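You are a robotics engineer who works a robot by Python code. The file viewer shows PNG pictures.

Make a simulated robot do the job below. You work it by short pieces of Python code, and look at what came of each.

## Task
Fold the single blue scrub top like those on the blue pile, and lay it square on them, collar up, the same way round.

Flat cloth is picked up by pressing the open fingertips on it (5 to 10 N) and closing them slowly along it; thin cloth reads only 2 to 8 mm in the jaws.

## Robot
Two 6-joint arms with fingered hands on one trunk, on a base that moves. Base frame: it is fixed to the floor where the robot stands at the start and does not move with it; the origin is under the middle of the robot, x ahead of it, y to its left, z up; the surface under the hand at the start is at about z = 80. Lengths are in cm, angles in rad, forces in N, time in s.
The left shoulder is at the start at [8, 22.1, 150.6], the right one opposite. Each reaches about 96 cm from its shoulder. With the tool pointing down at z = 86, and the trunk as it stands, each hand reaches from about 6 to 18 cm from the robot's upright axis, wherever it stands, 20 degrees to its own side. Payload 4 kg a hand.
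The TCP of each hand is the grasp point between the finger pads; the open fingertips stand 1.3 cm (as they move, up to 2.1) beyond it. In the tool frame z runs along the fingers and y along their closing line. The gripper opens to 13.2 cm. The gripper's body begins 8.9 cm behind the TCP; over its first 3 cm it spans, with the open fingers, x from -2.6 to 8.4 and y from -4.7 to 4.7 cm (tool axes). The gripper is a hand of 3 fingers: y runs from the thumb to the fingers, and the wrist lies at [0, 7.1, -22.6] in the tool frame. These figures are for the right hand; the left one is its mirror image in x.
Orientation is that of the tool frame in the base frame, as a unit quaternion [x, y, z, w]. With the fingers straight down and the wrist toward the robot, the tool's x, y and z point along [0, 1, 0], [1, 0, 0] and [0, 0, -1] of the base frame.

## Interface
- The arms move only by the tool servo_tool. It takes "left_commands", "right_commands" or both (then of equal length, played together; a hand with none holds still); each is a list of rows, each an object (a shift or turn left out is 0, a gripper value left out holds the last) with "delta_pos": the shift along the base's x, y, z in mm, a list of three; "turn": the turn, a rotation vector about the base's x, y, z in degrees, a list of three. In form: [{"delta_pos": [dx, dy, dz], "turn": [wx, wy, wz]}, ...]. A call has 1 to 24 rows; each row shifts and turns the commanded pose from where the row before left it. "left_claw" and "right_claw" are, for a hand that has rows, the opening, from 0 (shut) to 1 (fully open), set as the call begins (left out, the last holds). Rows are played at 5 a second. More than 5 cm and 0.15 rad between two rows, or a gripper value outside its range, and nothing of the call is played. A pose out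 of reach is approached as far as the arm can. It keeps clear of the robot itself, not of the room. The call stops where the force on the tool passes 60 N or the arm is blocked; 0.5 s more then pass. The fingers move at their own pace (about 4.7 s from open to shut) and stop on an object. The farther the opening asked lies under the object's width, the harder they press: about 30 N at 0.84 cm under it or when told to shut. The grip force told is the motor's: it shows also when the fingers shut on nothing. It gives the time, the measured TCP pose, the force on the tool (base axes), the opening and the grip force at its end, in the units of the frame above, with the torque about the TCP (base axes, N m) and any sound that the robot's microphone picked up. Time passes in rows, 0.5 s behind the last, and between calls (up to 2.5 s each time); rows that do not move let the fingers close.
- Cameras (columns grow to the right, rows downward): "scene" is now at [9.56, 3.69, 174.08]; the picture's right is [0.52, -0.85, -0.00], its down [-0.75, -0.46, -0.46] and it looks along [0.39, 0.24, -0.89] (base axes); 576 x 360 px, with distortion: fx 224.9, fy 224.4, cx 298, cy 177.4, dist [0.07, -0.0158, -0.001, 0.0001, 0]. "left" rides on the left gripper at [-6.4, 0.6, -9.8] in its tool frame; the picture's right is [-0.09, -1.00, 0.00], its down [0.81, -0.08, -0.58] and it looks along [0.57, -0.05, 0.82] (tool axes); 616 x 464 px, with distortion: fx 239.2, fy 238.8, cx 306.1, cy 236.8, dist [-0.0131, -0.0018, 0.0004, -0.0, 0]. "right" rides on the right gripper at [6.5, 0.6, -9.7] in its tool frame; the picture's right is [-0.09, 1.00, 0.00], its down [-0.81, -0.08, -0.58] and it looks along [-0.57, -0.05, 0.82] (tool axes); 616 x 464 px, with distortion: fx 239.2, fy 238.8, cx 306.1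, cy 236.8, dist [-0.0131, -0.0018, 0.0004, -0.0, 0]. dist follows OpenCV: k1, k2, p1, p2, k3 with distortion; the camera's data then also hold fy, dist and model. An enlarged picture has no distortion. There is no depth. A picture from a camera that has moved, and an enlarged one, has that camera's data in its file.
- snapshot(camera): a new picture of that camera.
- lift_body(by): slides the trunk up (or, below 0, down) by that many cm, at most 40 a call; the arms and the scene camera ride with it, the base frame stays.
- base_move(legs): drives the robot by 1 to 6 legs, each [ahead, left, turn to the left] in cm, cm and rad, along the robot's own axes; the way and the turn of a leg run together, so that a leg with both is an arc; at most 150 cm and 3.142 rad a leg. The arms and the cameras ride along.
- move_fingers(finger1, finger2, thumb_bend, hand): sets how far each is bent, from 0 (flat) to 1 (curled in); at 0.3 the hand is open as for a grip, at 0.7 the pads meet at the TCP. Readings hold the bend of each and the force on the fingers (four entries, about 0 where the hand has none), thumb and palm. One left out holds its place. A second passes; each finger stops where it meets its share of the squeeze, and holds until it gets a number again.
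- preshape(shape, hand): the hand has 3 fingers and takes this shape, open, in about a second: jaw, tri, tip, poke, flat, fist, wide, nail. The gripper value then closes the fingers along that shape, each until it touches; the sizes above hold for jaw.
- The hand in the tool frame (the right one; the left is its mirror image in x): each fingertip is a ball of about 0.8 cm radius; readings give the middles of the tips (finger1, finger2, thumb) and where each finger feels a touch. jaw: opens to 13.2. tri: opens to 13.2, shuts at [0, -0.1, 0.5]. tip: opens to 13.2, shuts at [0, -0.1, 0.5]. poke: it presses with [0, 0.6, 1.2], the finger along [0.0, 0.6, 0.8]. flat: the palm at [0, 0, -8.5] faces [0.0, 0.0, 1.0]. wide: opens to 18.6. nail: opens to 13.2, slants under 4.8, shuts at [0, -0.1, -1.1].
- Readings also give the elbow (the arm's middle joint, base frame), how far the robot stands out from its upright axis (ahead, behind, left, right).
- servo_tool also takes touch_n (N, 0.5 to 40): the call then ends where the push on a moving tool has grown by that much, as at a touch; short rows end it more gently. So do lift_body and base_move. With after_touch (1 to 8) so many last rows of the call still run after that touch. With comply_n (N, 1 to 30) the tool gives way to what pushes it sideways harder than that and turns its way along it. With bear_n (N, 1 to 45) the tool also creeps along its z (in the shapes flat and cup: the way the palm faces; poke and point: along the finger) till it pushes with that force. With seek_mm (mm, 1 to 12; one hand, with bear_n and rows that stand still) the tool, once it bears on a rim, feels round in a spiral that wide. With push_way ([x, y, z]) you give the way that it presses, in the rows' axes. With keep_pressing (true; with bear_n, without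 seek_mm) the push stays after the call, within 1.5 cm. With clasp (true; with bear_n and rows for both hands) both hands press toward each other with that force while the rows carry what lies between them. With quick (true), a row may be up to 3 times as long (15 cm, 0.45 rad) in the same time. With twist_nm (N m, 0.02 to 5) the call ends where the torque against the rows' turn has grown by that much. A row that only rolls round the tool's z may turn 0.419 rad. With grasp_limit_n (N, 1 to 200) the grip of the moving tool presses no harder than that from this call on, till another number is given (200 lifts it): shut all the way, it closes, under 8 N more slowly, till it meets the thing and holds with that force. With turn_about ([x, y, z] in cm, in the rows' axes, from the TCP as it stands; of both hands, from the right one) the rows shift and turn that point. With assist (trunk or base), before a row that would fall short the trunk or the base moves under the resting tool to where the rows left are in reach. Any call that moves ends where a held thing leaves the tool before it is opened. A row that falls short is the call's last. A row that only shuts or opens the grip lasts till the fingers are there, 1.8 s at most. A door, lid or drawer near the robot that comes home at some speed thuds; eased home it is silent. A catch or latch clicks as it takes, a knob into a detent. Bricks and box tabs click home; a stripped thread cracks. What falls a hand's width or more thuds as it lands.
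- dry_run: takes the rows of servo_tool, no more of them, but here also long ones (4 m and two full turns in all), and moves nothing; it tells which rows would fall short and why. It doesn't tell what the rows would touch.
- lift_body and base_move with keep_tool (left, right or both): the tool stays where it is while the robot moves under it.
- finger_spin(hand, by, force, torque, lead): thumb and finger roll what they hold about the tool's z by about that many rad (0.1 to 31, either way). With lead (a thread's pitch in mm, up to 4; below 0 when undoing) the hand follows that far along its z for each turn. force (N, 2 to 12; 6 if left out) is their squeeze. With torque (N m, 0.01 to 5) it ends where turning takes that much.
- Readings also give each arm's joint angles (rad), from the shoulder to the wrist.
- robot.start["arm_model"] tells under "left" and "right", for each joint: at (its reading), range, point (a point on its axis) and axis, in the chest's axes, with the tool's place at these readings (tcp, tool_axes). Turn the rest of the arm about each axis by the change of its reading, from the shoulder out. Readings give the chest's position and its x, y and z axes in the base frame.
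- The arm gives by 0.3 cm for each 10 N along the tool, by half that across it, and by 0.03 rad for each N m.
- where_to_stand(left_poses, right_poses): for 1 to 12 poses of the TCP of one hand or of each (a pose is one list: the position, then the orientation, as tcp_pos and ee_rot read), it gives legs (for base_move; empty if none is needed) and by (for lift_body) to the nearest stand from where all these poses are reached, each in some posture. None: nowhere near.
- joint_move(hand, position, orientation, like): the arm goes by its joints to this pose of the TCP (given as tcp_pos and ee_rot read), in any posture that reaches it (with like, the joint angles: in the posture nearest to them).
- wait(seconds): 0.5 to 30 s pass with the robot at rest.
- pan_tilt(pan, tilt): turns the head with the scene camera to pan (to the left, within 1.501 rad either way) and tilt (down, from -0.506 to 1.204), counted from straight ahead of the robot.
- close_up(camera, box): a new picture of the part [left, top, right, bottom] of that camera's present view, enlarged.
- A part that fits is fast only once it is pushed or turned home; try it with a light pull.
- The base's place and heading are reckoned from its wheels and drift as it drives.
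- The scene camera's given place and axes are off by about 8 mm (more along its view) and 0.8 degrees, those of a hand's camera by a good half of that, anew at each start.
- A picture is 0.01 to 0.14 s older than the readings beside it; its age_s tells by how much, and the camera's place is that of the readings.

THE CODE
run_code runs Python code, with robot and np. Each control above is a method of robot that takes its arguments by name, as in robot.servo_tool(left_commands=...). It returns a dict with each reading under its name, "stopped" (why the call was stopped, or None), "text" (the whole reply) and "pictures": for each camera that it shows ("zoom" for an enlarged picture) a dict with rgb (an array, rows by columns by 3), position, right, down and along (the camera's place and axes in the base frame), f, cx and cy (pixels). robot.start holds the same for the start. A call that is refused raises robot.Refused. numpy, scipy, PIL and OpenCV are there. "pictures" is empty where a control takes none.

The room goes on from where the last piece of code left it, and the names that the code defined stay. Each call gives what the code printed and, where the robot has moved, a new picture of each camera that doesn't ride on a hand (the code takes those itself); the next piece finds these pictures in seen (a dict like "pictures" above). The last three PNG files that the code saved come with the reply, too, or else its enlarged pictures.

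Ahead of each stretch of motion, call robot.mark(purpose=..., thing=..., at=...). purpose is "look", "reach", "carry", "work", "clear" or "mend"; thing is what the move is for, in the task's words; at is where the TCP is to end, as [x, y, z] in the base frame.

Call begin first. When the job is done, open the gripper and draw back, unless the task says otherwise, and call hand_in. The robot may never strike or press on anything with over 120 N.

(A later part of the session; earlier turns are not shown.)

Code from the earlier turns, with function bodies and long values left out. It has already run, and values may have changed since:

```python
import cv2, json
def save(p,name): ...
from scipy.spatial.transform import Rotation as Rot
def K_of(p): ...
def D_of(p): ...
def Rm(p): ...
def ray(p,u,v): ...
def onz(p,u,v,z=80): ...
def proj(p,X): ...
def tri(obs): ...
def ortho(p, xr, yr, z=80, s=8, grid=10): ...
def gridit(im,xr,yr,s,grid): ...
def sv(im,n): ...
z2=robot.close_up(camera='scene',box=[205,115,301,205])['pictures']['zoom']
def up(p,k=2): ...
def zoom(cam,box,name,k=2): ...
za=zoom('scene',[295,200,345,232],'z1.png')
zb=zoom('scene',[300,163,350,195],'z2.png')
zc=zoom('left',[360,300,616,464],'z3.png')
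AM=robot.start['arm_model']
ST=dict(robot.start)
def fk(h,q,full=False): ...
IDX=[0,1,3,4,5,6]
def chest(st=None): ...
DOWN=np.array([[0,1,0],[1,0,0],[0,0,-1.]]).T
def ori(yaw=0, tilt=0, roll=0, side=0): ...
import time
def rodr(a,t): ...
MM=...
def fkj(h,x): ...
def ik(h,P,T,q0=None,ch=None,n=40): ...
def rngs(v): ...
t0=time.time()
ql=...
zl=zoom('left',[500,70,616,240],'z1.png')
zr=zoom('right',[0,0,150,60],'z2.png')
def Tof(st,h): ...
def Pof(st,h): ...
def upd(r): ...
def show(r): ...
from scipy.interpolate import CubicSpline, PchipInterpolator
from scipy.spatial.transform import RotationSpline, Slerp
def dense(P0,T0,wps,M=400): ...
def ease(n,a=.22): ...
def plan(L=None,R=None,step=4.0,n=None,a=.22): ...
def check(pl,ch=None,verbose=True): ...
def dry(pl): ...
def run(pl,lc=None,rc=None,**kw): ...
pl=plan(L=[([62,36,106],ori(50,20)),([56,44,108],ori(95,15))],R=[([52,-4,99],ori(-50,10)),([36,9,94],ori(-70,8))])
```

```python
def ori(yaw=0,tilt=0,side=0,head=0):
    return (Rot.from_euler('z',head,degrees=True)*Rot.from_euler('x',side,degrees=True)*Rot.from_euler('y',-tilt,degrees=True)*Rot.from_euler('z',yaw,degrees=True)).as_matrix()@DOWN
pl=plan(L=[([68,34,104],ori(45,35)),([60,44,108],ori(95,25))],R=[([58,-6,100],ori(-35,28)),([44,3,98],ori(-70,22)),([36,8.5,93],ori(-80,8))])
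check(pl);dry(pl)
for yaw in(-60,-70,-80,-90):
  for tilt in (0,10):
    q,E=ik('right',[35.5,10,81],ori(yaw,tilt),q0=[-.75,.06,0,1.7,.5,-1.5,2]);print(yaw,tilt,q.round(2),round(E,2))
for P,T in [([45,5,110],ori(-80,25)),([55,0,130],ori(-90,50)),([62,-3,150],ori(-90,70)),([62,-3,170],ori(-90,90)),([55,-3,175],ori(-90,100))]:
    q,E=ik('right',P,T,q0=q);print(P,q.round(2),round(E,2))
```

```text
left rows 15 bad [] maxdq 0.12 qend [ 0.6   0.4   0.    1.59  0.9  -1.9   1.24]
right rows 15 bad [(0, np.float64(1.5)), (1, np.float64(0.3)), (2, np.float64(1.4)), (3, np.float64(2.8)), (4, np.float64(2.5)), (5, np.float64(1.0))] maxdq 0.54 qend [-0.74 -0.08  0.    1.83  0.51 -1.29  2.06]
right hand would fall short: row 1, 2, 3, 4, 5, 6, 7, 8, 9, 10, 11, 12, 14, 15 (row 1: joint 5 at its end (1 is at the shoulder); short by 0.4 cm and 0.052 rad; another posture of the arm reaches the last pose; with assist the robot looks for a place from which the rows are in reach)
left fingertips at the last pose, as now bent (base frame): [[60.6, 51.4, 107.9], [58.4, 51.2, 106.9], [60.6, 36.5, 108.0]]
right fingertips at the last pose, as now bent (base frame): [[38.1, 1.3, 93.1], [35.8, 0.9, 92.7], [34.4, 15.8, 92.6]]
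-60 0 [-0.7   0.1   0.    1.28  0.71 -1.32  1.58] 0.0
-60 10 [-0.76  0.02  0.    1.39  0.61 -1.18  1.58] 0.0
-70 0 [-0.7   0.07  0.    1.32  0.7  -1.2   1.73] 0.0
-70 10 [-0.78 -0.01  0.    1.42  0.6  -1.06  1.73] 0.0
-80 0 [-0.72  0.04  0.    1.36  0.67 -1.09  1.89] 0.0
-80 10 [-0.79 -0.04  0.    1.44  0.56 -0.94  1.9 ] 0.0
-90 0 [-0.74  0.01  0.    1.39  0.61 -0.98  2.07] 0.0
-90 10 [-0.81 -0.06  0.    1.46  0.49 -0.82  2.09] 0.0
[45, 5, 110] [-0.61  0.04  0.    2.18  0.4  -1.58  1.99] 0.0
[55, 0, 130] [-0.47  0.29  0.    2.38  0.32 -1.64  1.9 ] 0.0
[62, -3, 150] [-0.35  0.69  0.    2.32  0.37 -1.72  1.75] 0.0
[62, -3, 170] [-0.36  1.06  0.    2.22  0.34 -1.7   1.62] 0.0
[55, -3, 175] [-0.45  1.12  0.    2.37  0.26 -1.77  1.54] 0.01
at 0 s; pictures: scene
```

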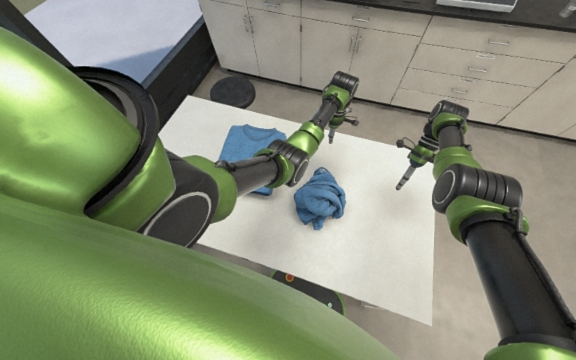

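```python
def fkb(h,q,ch=None):
    c,C=ch if ch is not None else chest()
    p,t,J,pp=fkj(h,np.array(q)[IDX]);return c+C@p,C@t,c+pp@C.T
def dense_j(h,wps):
    q=np.array(ST[h+'_joint angles'],float);P0=Pof(ST,h);T0=Tof(ST,h);qs=[q]
    p,t,_=fkb(h,q);eP=P0-p;eR=Rot.from_matrix(T0@t.T).as_rotvec()
    Tl=T0;ends=None
    for w in wps:
        Tl=Tl if w[1] is None else w[1]
        q,E=ik(h,w[0],Tl,q0=(w[2] if len(w)>2 else q),n=100)
        if E>.3: print('IK miss',h,w[0],round(E,1),q.round(2))
        qs.append(q)
    qs=np.array(qs);s=np.r_[0,np.cumsum(np.linalg.norm(np.diff(qs,axis=0),axis=1)+1e-3)]
    tt=np.linspace(0,s[-1],200);Q=PchipInterpolator(s,qs)(tt)
    F=[fkb(h,q) for q in Q];w=np.linspace(1,0,200)[:,None]
    P=np.array([f[0] for f in F])+w*eP;Rr=Rot.from_rotvec(w*eR)*Rot.from_matrix(np.array([f[1] for f in F]))
    d=np.maximum(np.linalg.norm(np.diff(P,axis=0),axis=1),30*(Rr[1:]*Rr[:-1].inv()).magnitude())+1e-6
    S=np.r_[0,np.cumsum(d)]
    return S[-1],PchipInterpolator(S,P),Slerp(S,Rr)
def plan(L=None,R=None,step=4.0,n=None,a=.22,J=''):
    W={h:w for h,w in(('left',L),('right',R)) if w}
    D={h:(dense_j(h,w) if h[0].upper() in J else dense(Pof(ST,h),Tof(ST,h),w)) for h,w in W.items()}
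    n=n or max(1,int(np.ceil(max(d[0] for d in D.values())/step)))
    while True:
        u=ease(n,a);out={};ok=True
        for h,(S,fp,fr) in D.items():
            t=np.clip(u*S,0,S);P=fp(t);Rr=fr(t)
            dp=np.diff(P,axis=0);dr=(Rr[1:]*Rr[:-1].inv()).as_rotvec()
            if np.linalg.norm(dp,axis=1).max()>min(4.9,step*1.2) or np.linalg.norm(dr,axis=1).max()>.147: ok=False
            out[h]=dict(P=P,R=Rr,rows=[dict(delta_pos=[float(x) for x in a_*10],turn=[float(x) for x in np.degrees(b)]) for a_,b in zip(dp,dr)])
        if ok: return out
        n+=1
pl=plan(L=[([60,44,108],ori(95,25))],R=[([46,2,99],ori(-62,22)),([35.5,9.5,91],ori(-62,0))],J='LR')
check(pl);dry(pl);print(pl['right']['P'].round(1),pl['left']['P'].round(0)[::3])
```

```text
left rows 18 bad [] maxdq 0.09 qend [ 0.6   0.4   0.    1.59  0.9  -1.9   1.24]
right rows 18 bad [(0, np.float64(1.5))] maxdq 0.21 qend [-0.69  0.05  0.    1.64  0.68 -1.53  1.8 ]
every row is in reach
left fingertips at the last pose, as now bent (base frame): [[60.6, 51.4, 107.9], [58.4, 51.2, 106.9], [60.6, 36.5, 108.0]]
right fingertips at the last pose, as now bent (base frame): [[39.6, 3.4, 90.7], [37.5, 2.3, 90.7], [31.6, 16.0, 90.8]]
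[[ 65.8  -9.2  98.5]
 [ 66.6  -9.2  98.3]
 [ 67.5  -9.3  98. ]
 [ 68.4  -9.4  97.7]
 [ 69.   -9.5  97.7]
 [ 68.8  -9.6  98. ]
 [ 67.6  -9.5  98.6]
 [ 65.4  -9.1  99.2]
 [ 62.1  -8.3  99.8]
 [ 58.3  -7.  100. ]
 [ 54.5  -5.2  99.8]
 [ 51.1  -2.9  99.4]
 [ 48.   -0.2  99.1]
 [ 45.3   2.9  98.7]
 [ 42.6   5.3  96.5]
 [ 40.2   6.9  94.5]
 [ 38.2   8.1  92.9]
 [ 36.6   8.9  91.8]
 [ 35.5   9.5  91. ]] [[ 73.  22.  99.]
 [ 73.  25.  99.]
 [ 72.  30. 101.]
 [ 70.  35. 102.]
 [ 66.  39. 104.]
 [ 63.  43. 107.]
 [ 60.  44. 108.]]
at 0 s; pictures: scene
```

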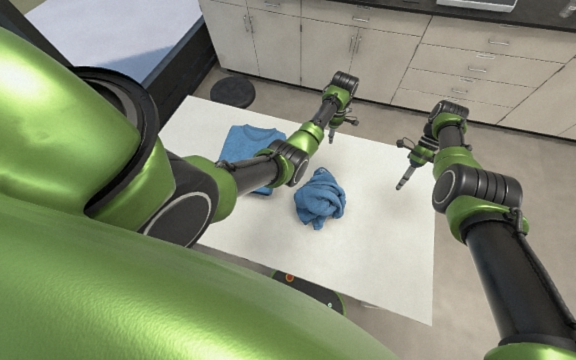

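```python
robot.mark(purpose='reach',thing='blue scrub top (hem end)',at=[35.5,9.5,81])
r=run(pl,rc=0.52,lc=0.5)
def snap(cam,name=None,k=2):
    p=robot.snapshot(camera=cam)['pictures'][cam]
    if name: sv(up(p,k),name)
    return p
pl1=snap('left','l.png');pr1=snap('right','r.png')
print(r['right_fingertips'])
```

```text
t 5.2 stopped None
  left [ 59.9  44.  108.1] z-ax [ 0.43  0.01 -0.9 ] y-ax [-0.08  1.   -0.03] F [0.7, 1.5, -0.1] w 6.55 gf 0.0
  right [35.1  9.4 91.2] z-ax [ 0.  0. -1.] y-ax [ 0.47 -0.88  0.  ] F [0.1, 0.2, 0.0] w 6.81 gf 0.0
[[1.21, 4.19, 0.52], [-1.22, 4.11, 0.51], [0.09, -4.51, 0.45]]
at 5 s; pictures: scene, l.png, r.png
```

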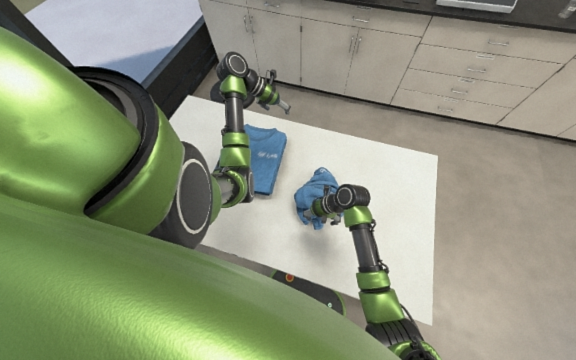

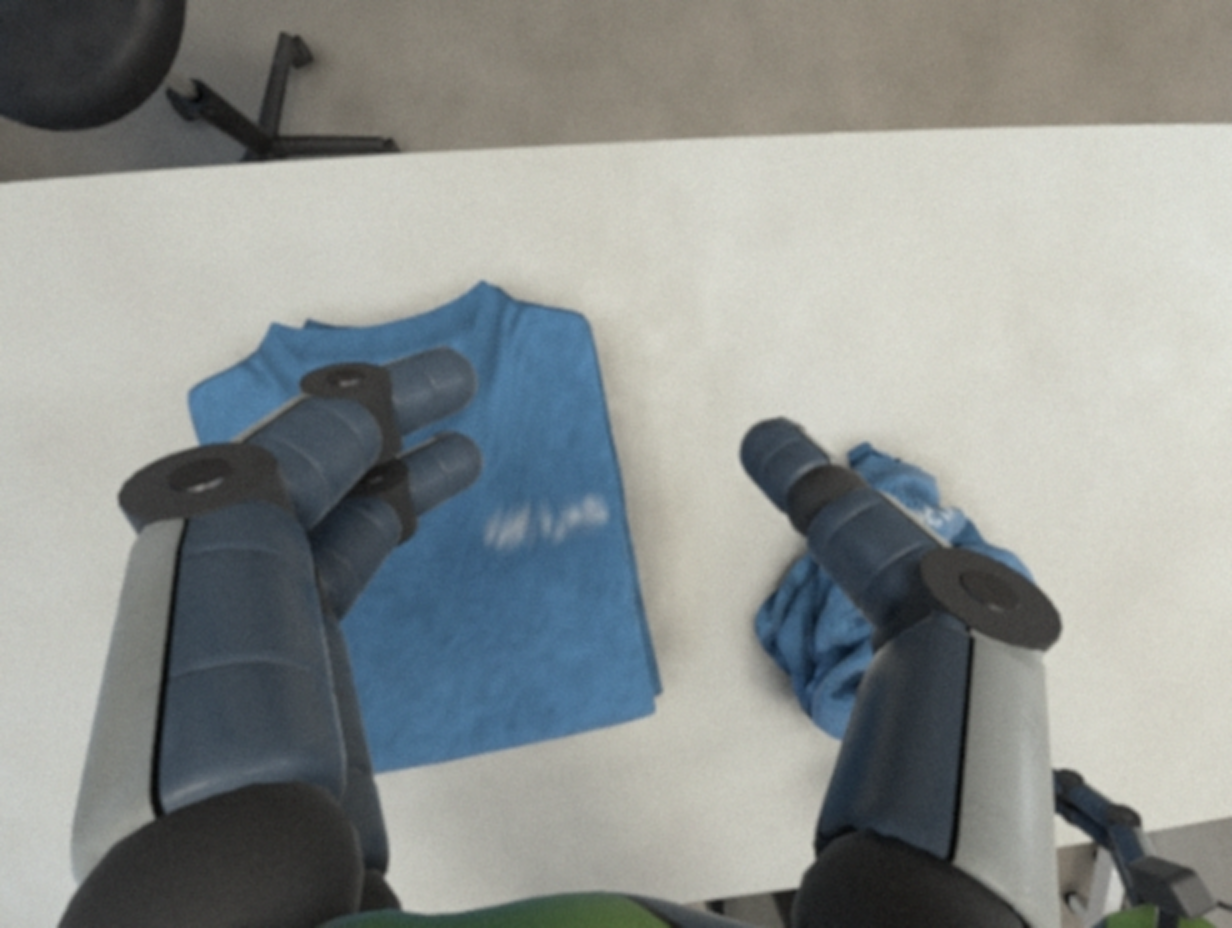

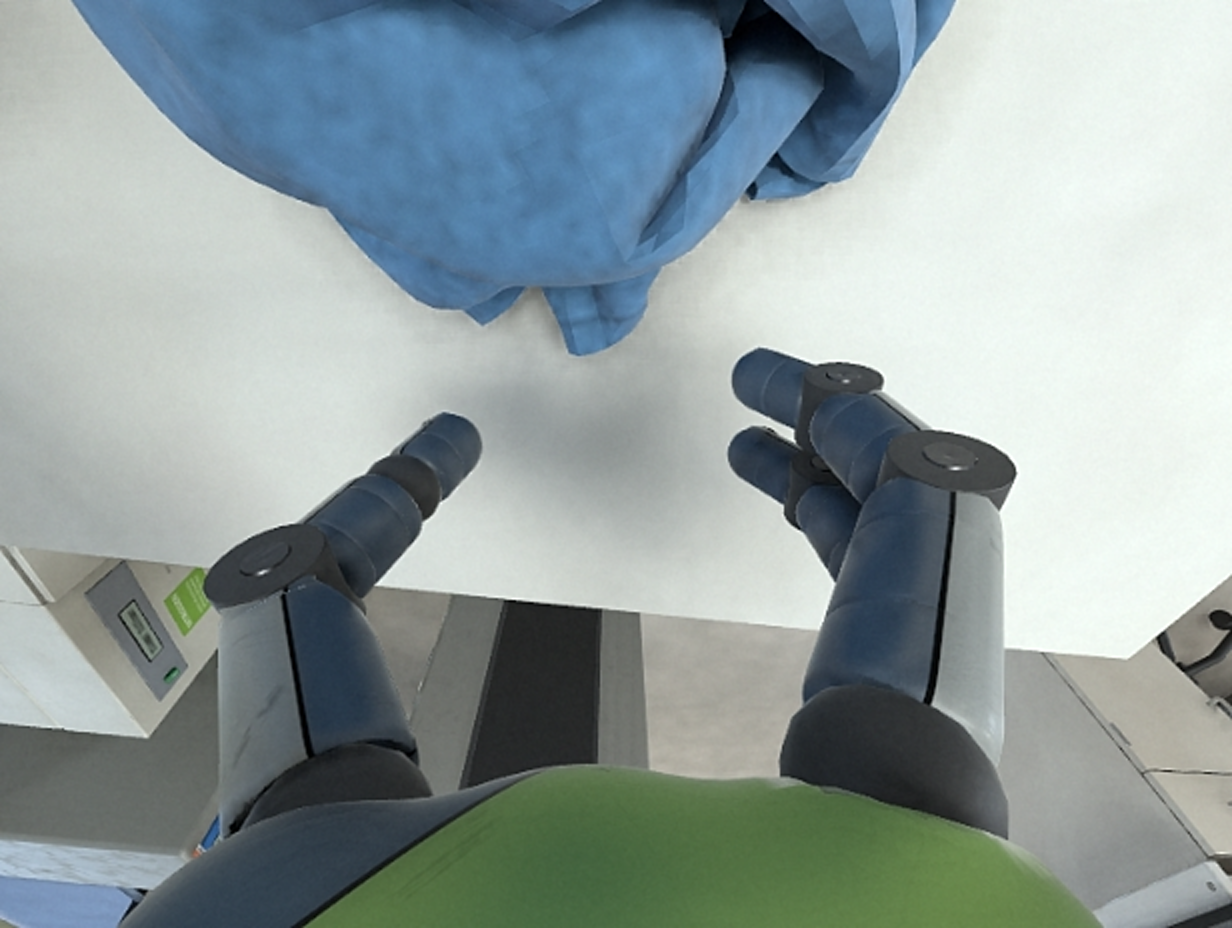

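```python
print('H1 corner',tri([(za,440/2,662/2),(pr1,572/2,354/2)]))
print('H3 corner',tri([(za,240/2,568/2),(pr1,483/2,324/2)]))
print('H2low',tri([(za,878/2,405/2),(pr1,752/2,201/2)]))
print('fold',tri([(za,950/2,182/2),(pr1,825/2,70/2)]),tri([(za,660/2,250/2),(pr1,628/2,260/2)]))
print([onz(pr1,u/2,v/2,81.2).round(1) for u,v in[(572,354),(610,345),(645,310),(545,292),(600,320)]])
zp=zoom('scene',[215,115,305,205],'z1.png')
sv(ortho(pl1,(20,80),(20,85),z=85,s=12,grid=5),'o1.png')
sv(ortho(zp,(20,80),(20,85),z=85,s=12,grid=5),'o2.png')
```

```text
H1 corner (array([33.57197768, 10.735102  , 81.27185273]), [np.float64(0.17106015737508165), np.float64(0.17106015737508068)])
H3 corner (array([33.22807926, 14.742249  , 80.77927915]), [np.float64(0.27920654707341236), np.float64(0.2792065470734109)])
H2low (array([41.69316553,  6.4635374 , 81.9494397 ]), [np.float64(0.30671580129223874), np.float64(0.3067158012922393)])
fold (array([45.09007463,  7.15074855, 84.85547187]), [np.float64(0.33657603777472034), np.float64(0.3365760377747413)]) (array([39.4814492 , 10.64824073, 90.15294903]), [np.float64(0.12230038098340483), np.float64(0.12230038098340729)])
[array([33.6, 10.6, 81.2]), array([34.6,  9.2, 81.2]), array([36.5,  8.4, 81.2]), array([35.6, 12.4, 81.2]), array([35.4, 10. , 81.2])]
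at 5 s; pictures: z1.png, o1.png, o2.png
```

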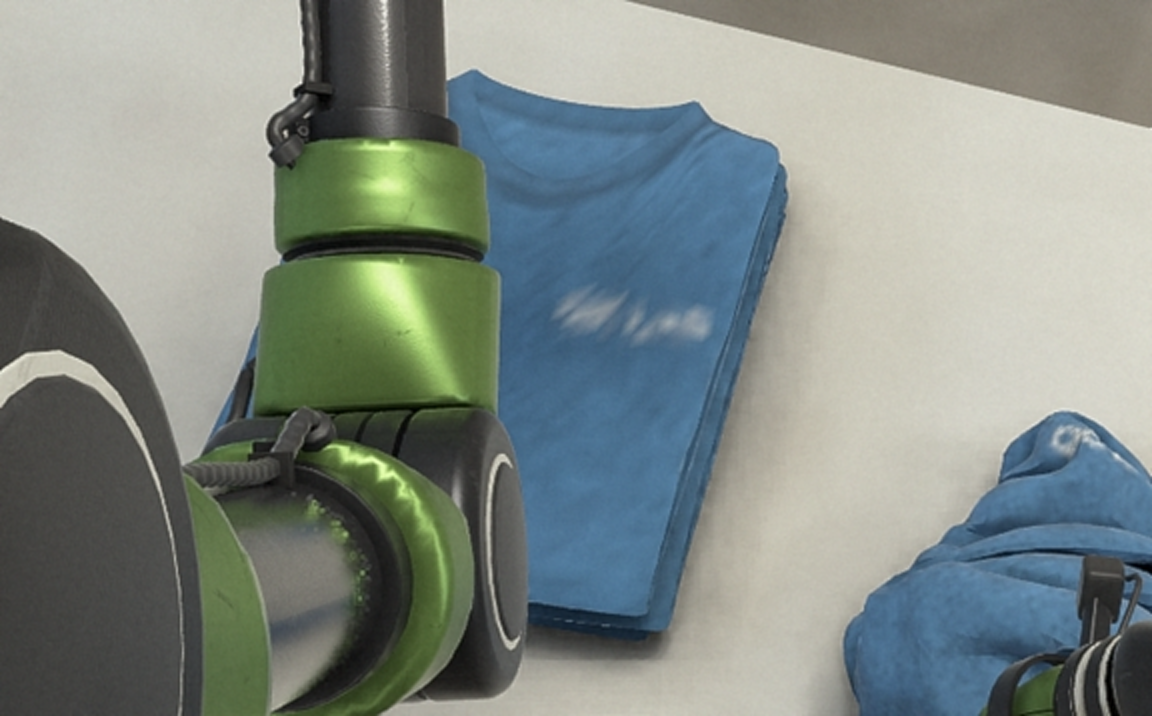

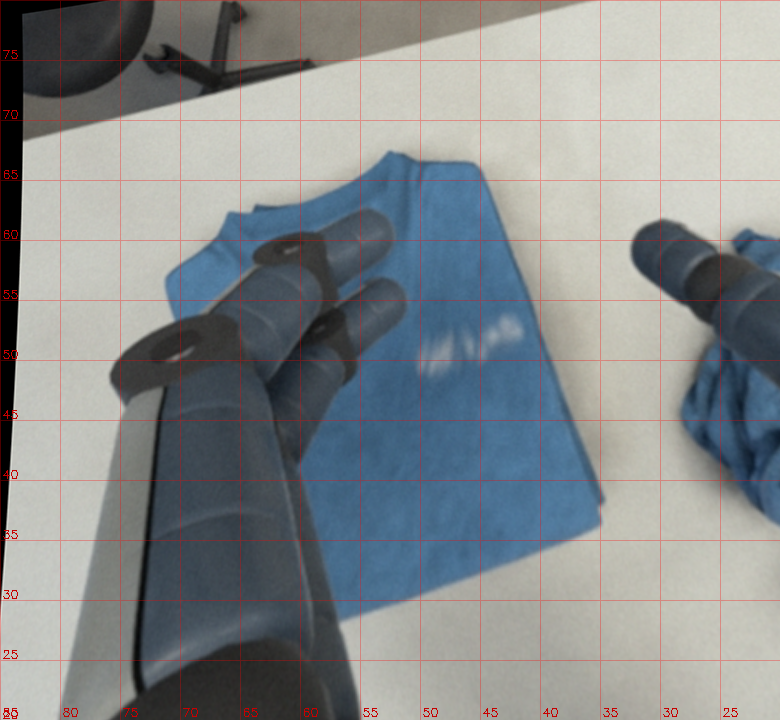

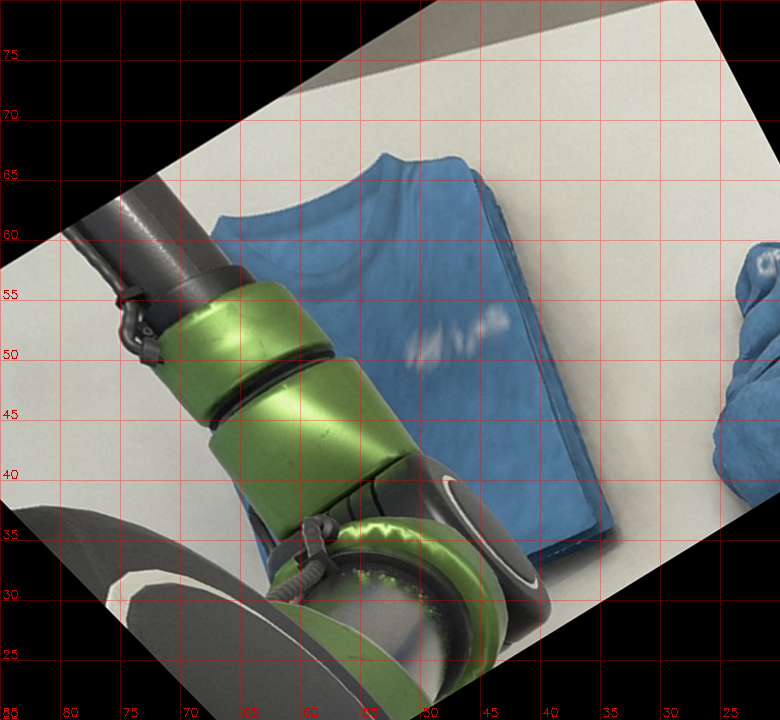

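```python
Z=lambda n,**k:[dict(delta_pos=[0,0,0]) for _ in range(n)]
pl=plan(R=[([35.7,9.9,83.2],ori(-62,0))],step=2.5)
r=run(pl,rc=0.39)
r=robot.servo_tool(right_commands=[dict(delta_pos=[0,0,-4])]*8,touch_n=4);show(r);print(r['text'][:300])
pr2=snap('right','r.png')
```

```text
t 6.5 stopped None
  left [ 59.9  44.  108.1] z-ax [ 0.43  0.01 -0.9 ] y-ax [-0.08  1.   -0.03] F [0.9, 1.7, 0.0] w 6.55 gf 0.1
  right [35.7  9.9 83.2] z-ax [-0. -0. -1.] y-ax [ 0.47 -0.88  0.  ] F [-0.2, -0.5, 0.4] w 5.07 gf 0.0
t 8.3 stopped stopped in row 6 (right hand): the force on the tool changed by as much as was asked; the commanded pose now lies on the row's line, as far along as the tool got
  left [ 60.   44.  108.1] z-ax [ 0.42  0.01 -0.91] y-ax [-0.08  1.   -0.03] F [0.5, 1.4, -0.2] w 6.55 gf 0.1
  right [35.7  9.9 81.5] z-ax [-0. -0. -1.] y-ax [ 0.47 -0.88  0.  ] F [-0.6, 0.4, -0.2] w 5.12 gf 0.0
time: 8.3
left_tcp_pos: [59.95, 44.0, 108.06]
left_ee_rot: [-0.044, 0.975, -0.007, 0.217]
left_ft_force: [0.5, 1.4, -0.2]
left_wrist_torque: [-0.21, 0.05, -0.13]
left_grip_width: 6.55
left_gripper_force: 0.1
left_shape: jaw
left_bend: [0.5, 0.5, 0.5]
left_finger forces: [0.1, 0.1, 0.1, 0.0, 0.1, 0.0
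at 8 s; pictures: scene, r.png
```

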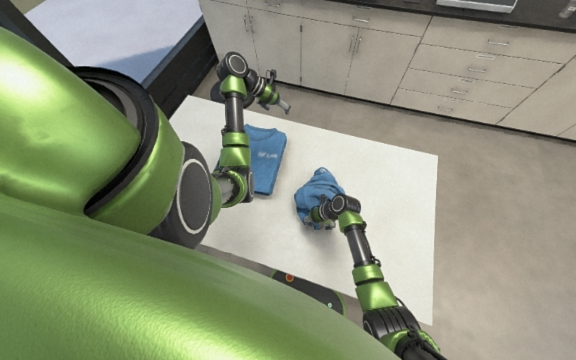

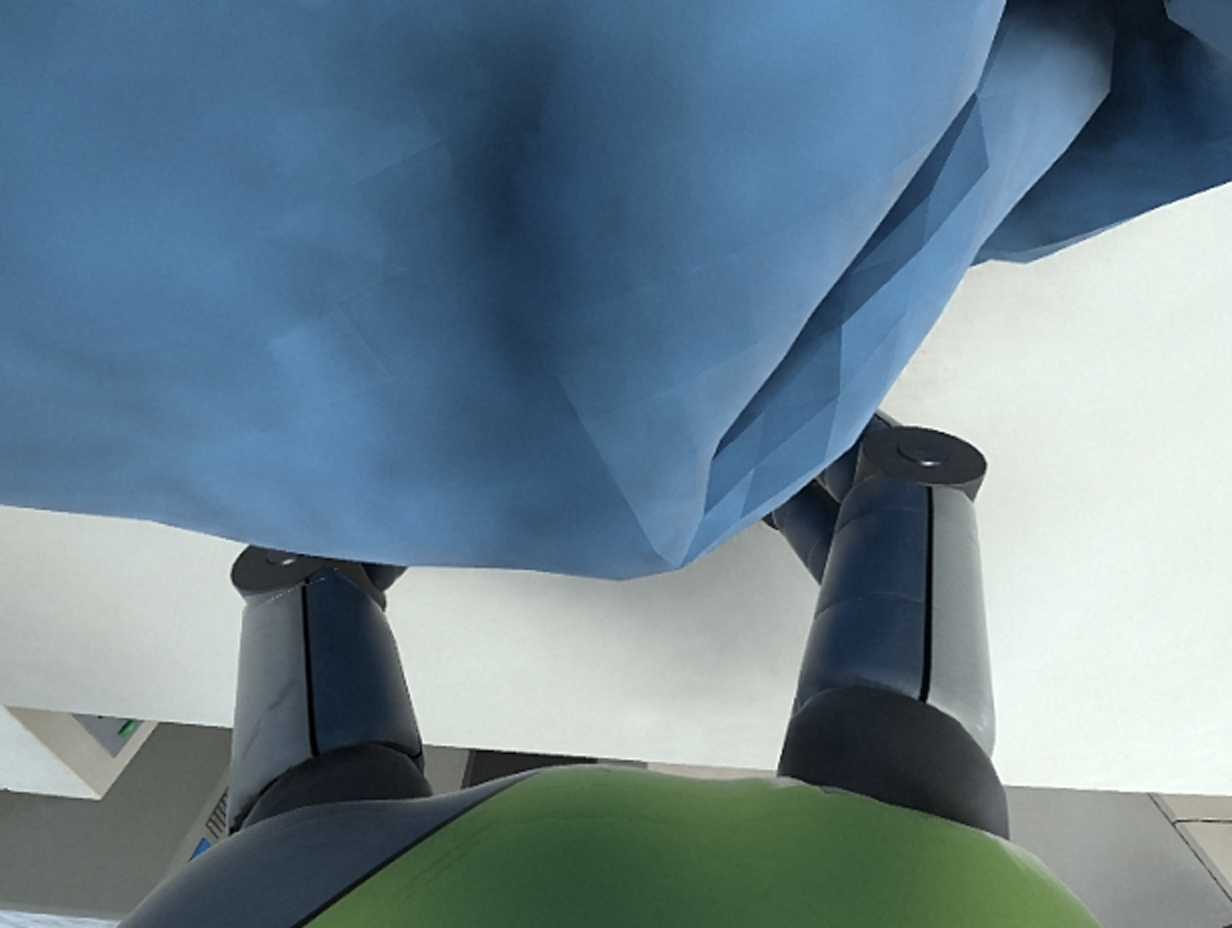

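```python
r=robot.servo_tool(right_commands=Z(11),right_claw=0,bear_n=4);show(r);print(r['right_fingertips'],r['right_finger forces'])
robot.mark(purpose='work',thing='blue scrub top (lift to unfurl)',at=[60,-3,170])
pl=plan(R=[([35.5,9,90],ori(-65,5)),([39,7,104],ori(-75,18))],step=3)
check(pl)
r=run(pl);print(r['right_fingertips'],r['right_finger forces'])
pr2=snap('right','r.png')
```

```text
t 13.1 stopped None
  left [ 59.9  44.  108.1] z-ax [ 0.43  0.01 -0.9 ] y-ax [-0.08  1.   -0.03] F [0.8, 1.7, 0.4] w 6.55 gf 0.0
  right [35.7  9.9 81.5] z-ax [-0. -0. -1.] y-ax [ 0.47 -0.88  0.  ] F [-0.8, -0.7, 4.7] w 0.0 gf 30.0
[[1.22, 0.64, 0.52], [-1.19, 0.51, 0.61], [-0.05, -1.08, 0.48]] [0.1, 0.1, 0.1, 0.0, 4.0, 0.0]
right rows 9 bad [] maxdq 0.13 qend [-0.7  -0.04  0.    2.11  0.44 -1.54  2.01]
t 15.6 stopped None
  left [ 59.9  44.  108.1] z-ax [ 0.43  0.01 -0.9 ] y-ax [-0.08  1.   -0.03] F [0.7, 1.5, 0.0] w 6.55 gf 0.1
  right [ 39.    7.  103.9] z-ax [ 0.31  0.   -0.95] y-ax [ 0.24 -0.97  0.08] F [-1.4, 0.3, -1.1] w 0.0 gf 30.1
[[1.22, 0.64, 0.52], [-1.19, 0.51, 0.61], [-0.07, -1.13, 0.38]] [0.1, 0.0, 0.0, 0.0, 0.0, 0.0]
at 16 s; pictures: scene, r.png
```

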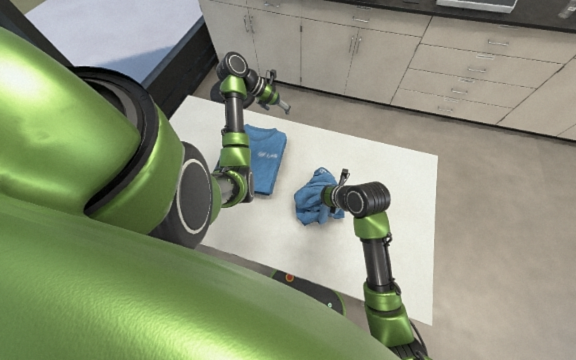

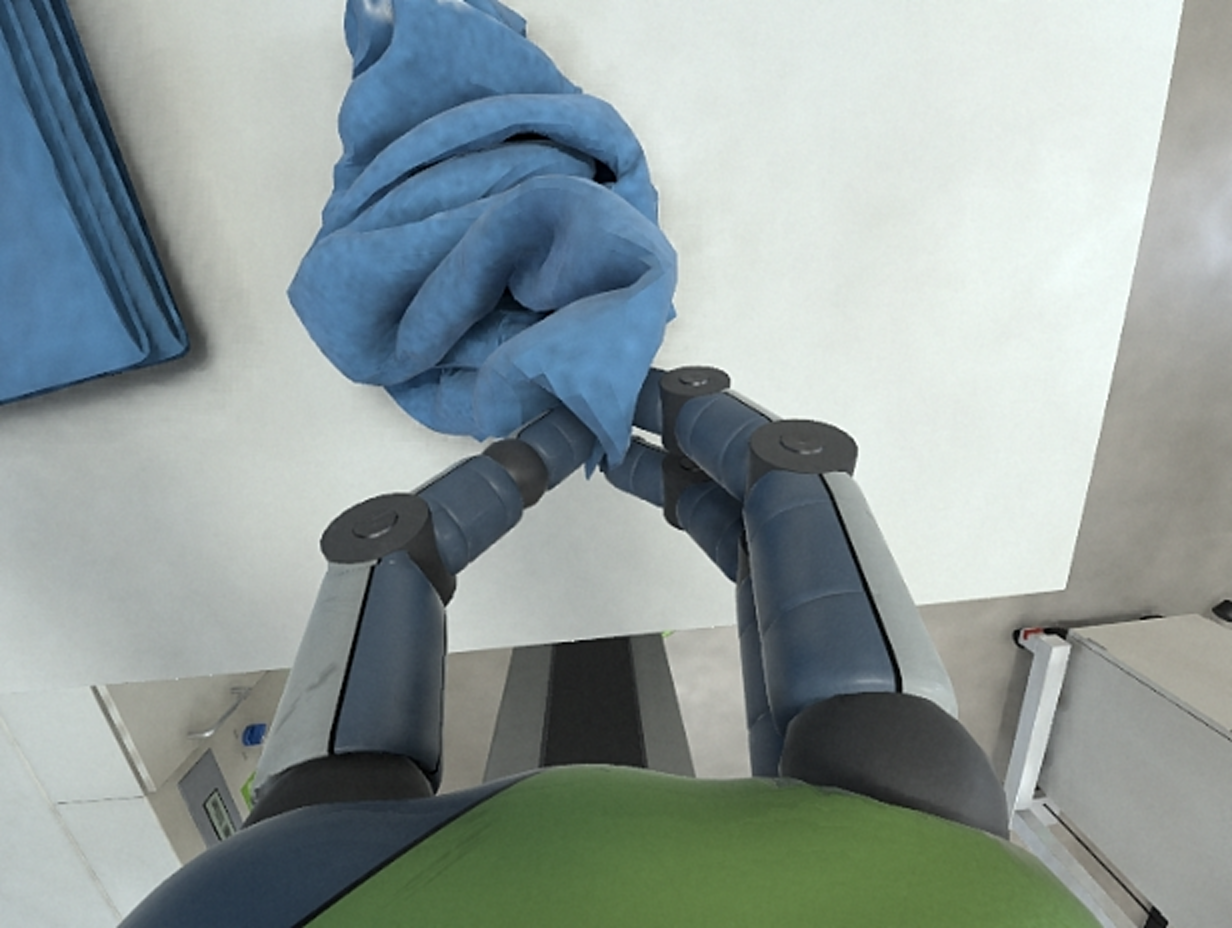

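```python
pl=plan(R=[([47,5,118],ori(-85,35)),([57,2,140],ori(-90,58)),([62,0,160],ori(-90,72)),([62,0,176],ori(-90,84))],step=4)
check(pl);dry(pl)
r=run(pl)
r=robot.pan_tilt(pan=0.05,tilt=0.66);show(r)
sc=snap('scene','s.png');pr2=snap('right','r.png')
```

```text
right rows 20 bad [] maxdq 0.10 qend [-0.44  1.29  0.    2.02  0.27 -1.81  1.68]
every row is in reach
right fingertips at the last pose, as now bent (base frame): [[62.7, -0.6, 177.1], [62.4, -0.6, 174.7], [62.4, 1.1, 175.9]]
t 22.1 stopped None
  left [ 59.9  44.  108.1] z-ax [ 0.43  0.01 -0.9 ] y-ax [-0.08  1.   -0.03] F [0.5, 1.4, 0.0] w 6.55 gf 0.0
  right [ 61.9   0.  175.9] z-ax [ 0.99 -0.   -0.11] y-ax [-0. -1.  0.] F [-3.4, 2.1, -6.1] w 0.0 gf 29.7
t 23.6 stopped None
  left [ 59.9  44.  108.1] z-ax [ 0.43  0.01 -0.9 ] y-ax [-0.08  1.   -0.03] F [0.6, 1.6, 0.0] w 6.55 gf 0.0
  right [ 61.9   0.  175.9] z-ax [ 0.99 -0.   -0.11] y-ax [-0. -1.  0.] F [-3.6, 2.2, -6.1] w 0.0 gf 29.7
at 25 s; pictures: scene, s.png, r.png
```

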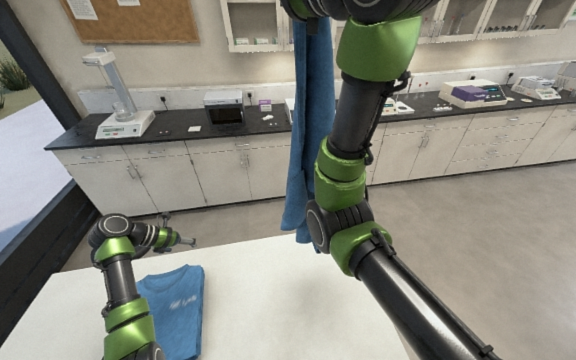

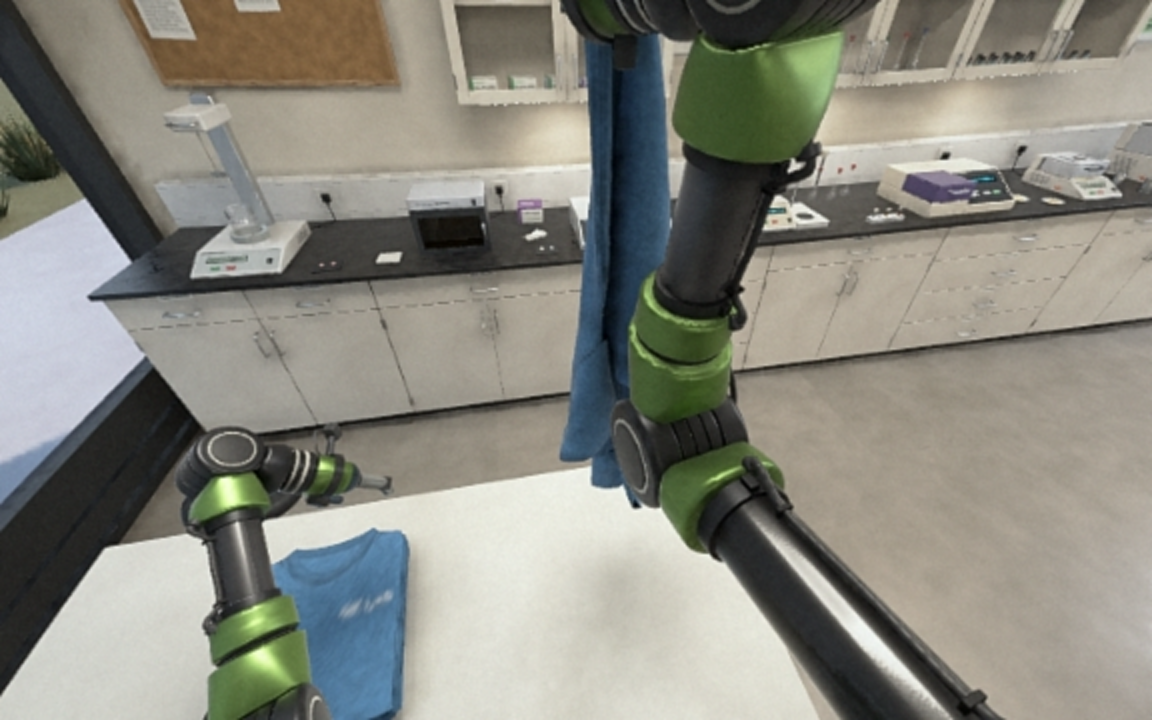

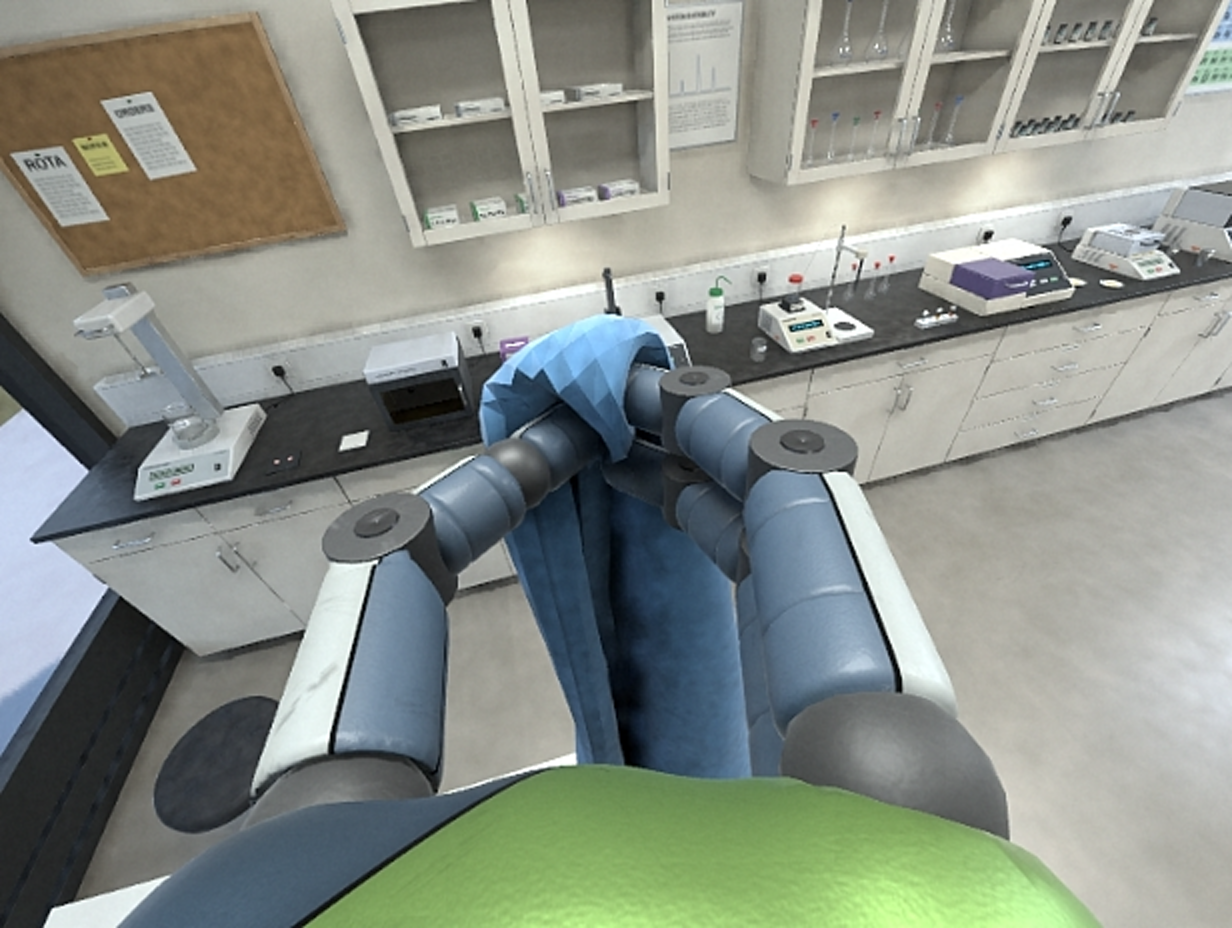

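```python
print(ST['time'],Pof(ST,'right'),Pof(ST,'left'),sc['position'])
zs=zoom('scene',[255,160,355,265],'z1.png')
zs2=zoom('scene',[250,10,380,170],'z2.png')
pl2=snap('left','l.png')
def onx(p,u,v,x):
    d=ray(p,u,v); o=np.array(p['position']); return o+d*(x-o[0])/d[0]
for uv in [(562,460),(600,487),(636,507),(605,340)]:
    print(uv,onx(sc,uv[0]/2,uv[1]/2,63).round(1))
```

```text
23.6 [6.1910e+01 3.0000e-02 1.7594e+02] [ 59.89  43.98 108.09] [ 13.02   0.73 177.62]
(562, 460) [ 63.    9.1 115.3]
(600, 487) [ 63.    2.5 108.1]
(636, 507) [ 63.   -4.4 102.5]
(605, 340) [ 63.    2.  141.3]
at 25 s; pictures: z1.png, z2.png, l.png
```

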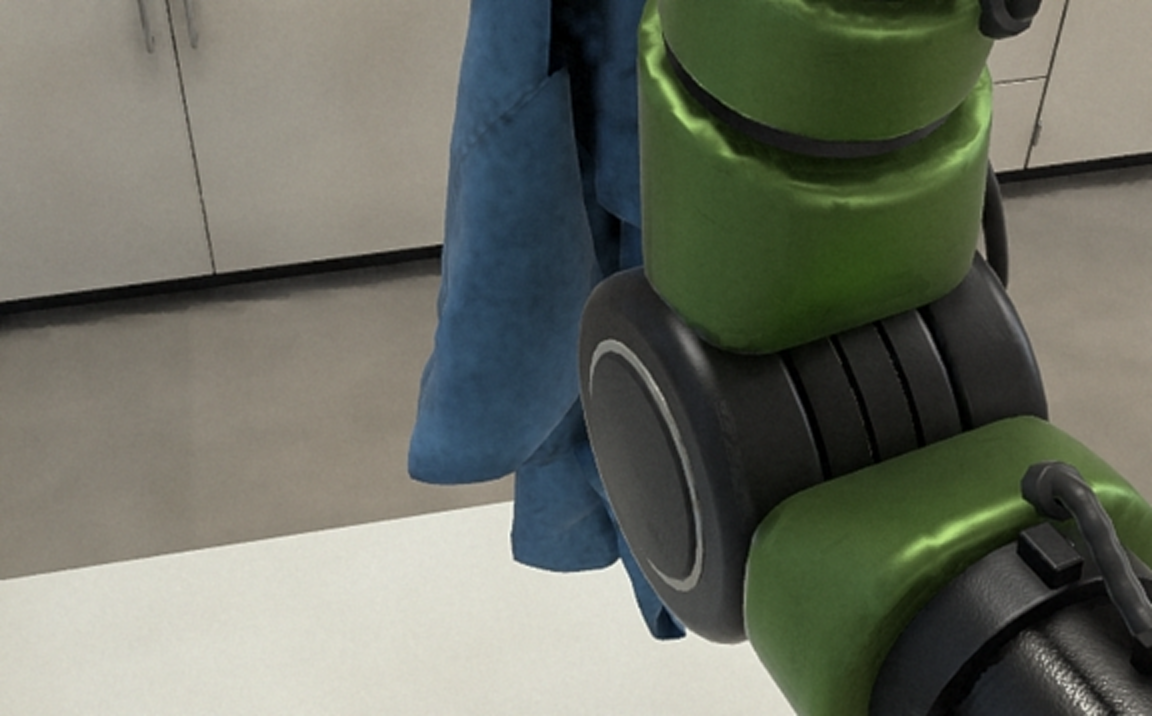

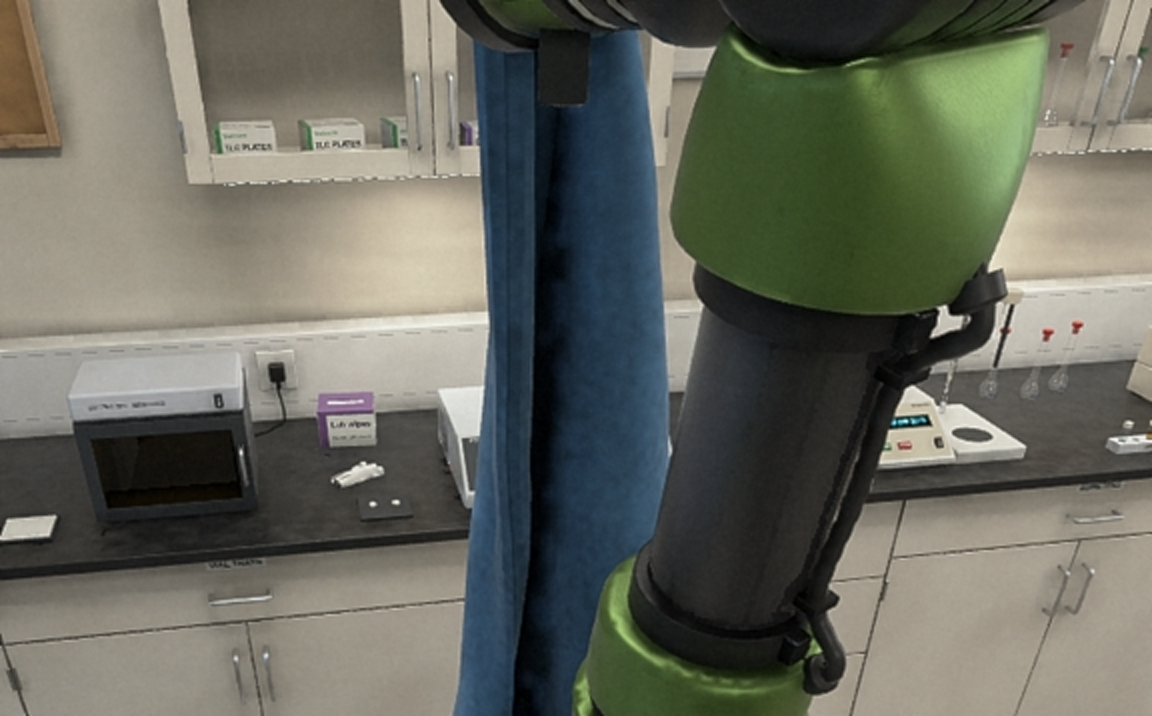

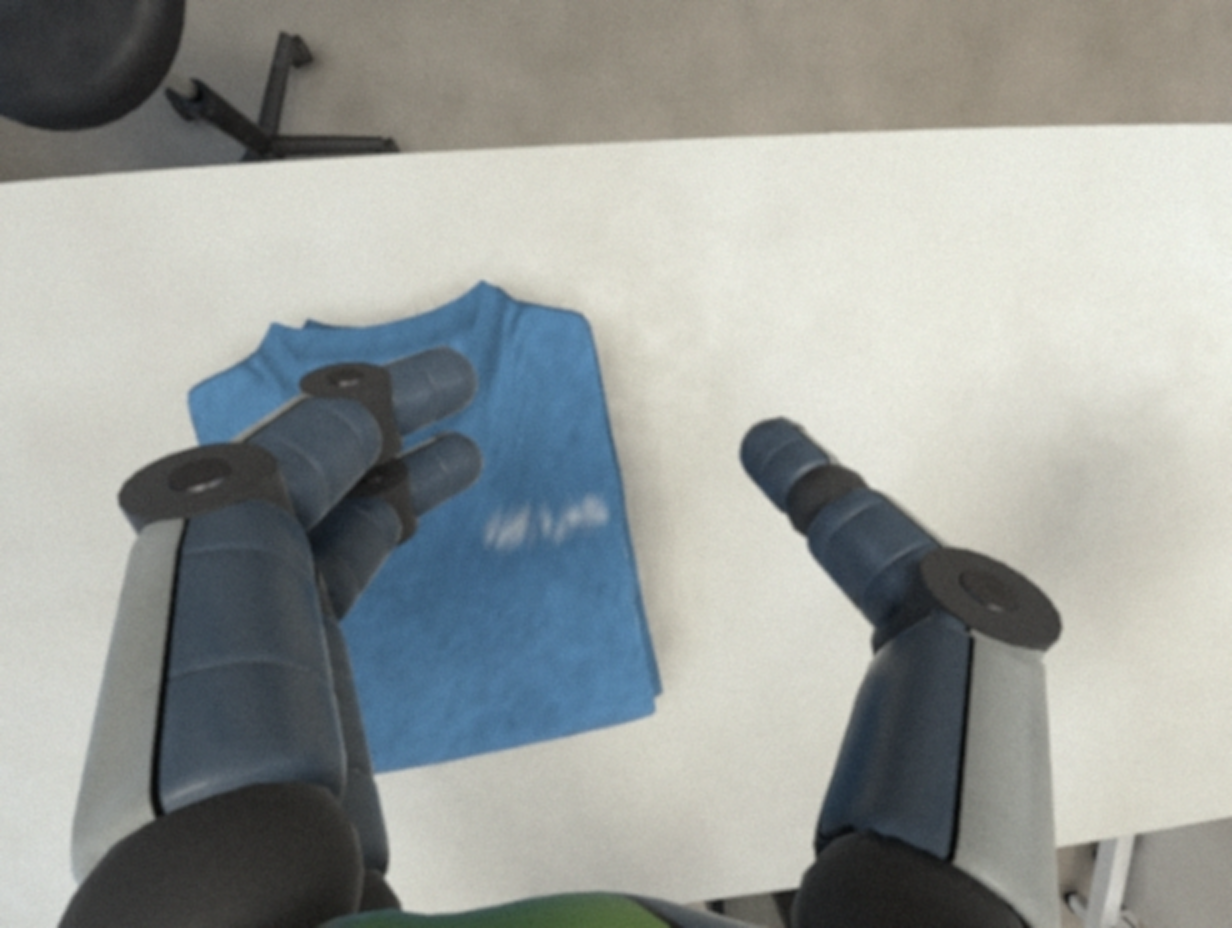

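```python
pl=plan(L=[([52,30,132],ori(90,88,head=-42))],R=[([60,2,176],ori(-90,88,head=42))],J='L')
check(pl);dry(pl);print(pl['left']['P'].round(0)[::3])
```

```text
IK miss left [52, 30, 132] 0.7 [ 0.72  0.23  0.    1.98  1.91 -2.01  0.75]
left rows 11 bad [] maxdq 0.11 qend [ 0.72  0.23  0.    1.98  1.91 -2.01  0.75]
right rows 11 bad [] maxdq 0.13 qend [-0.09  1.25  0.    1.9   1.34 -1.6   1.6 ]
every row is in reach
left fingertips at the last pose, as now bent (base frame): [[55.2, 32.5, 133.3], [55.1, 32.5, 130.9], [49.7, 26.3, 132.2]]
right fingertips at the last pose, as now bent (base frame): [[61.0, 2.0, 177.2], [60.9, 1.9, 174.8], [59.7, 3.0, 176.0]]
[[ 60.  44. 108.]
 [ 60.  40. 113.]
 [ 59.  35. 121.]
 [ 55.  31. 129.]]
at 25 s; pictures: scene
```

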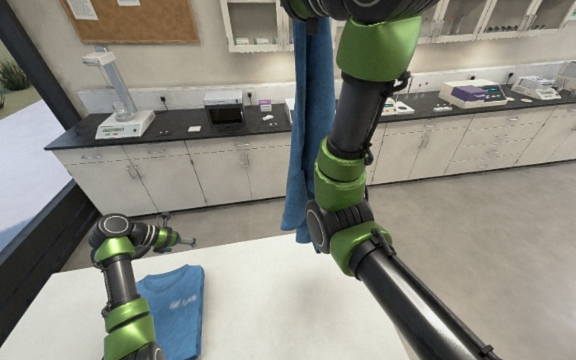

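```python
pl=plan(L=[([52,28,130],ori(90,92,head=-40))],R=[([60,2,176],ori(-90,88,head=42))],J='L',n=13)
check(pl)
robot.mark(purpose='reach',thing='blue scrub top (second corner)',at=[52,28,130])
r=run(pl,lc=0.6)
sc=snap('scene');zs=zoom('scene',[200,60,420,290],'z1.png');pl2=snap('left','l.png');pr2=snap('right','r.png')
```

```text
left rows 13 bad [] maxdq 0.09 qend [ 0.69  0.16  0.    1.98  1.89 -1.98  0.61]
right rows 13 bad [] maxdq 0.11 qend [-0.09  1.25  0.    1.9   1.34 -1.6   1.6 ]
t 28.1 stopped None
  left [ 52.   27.9 130.1] z-ax [ 0.77 -0.64  0.03] y-ax [0.64 0.77 0.  ] F [3.6, 2.8, -1.1] w 7.77 gf 0.2
  right [ 60.1   1.9 176. ] z-ax [ 0.74  0.67 -0.03] y-ax [ 0.67 -0.74  0.  ] F [-3.4, 3.8, -7.8] w 0.0 gf 30.1
at 30 s; pictures: scene, z1.png, l.png, r.png
```

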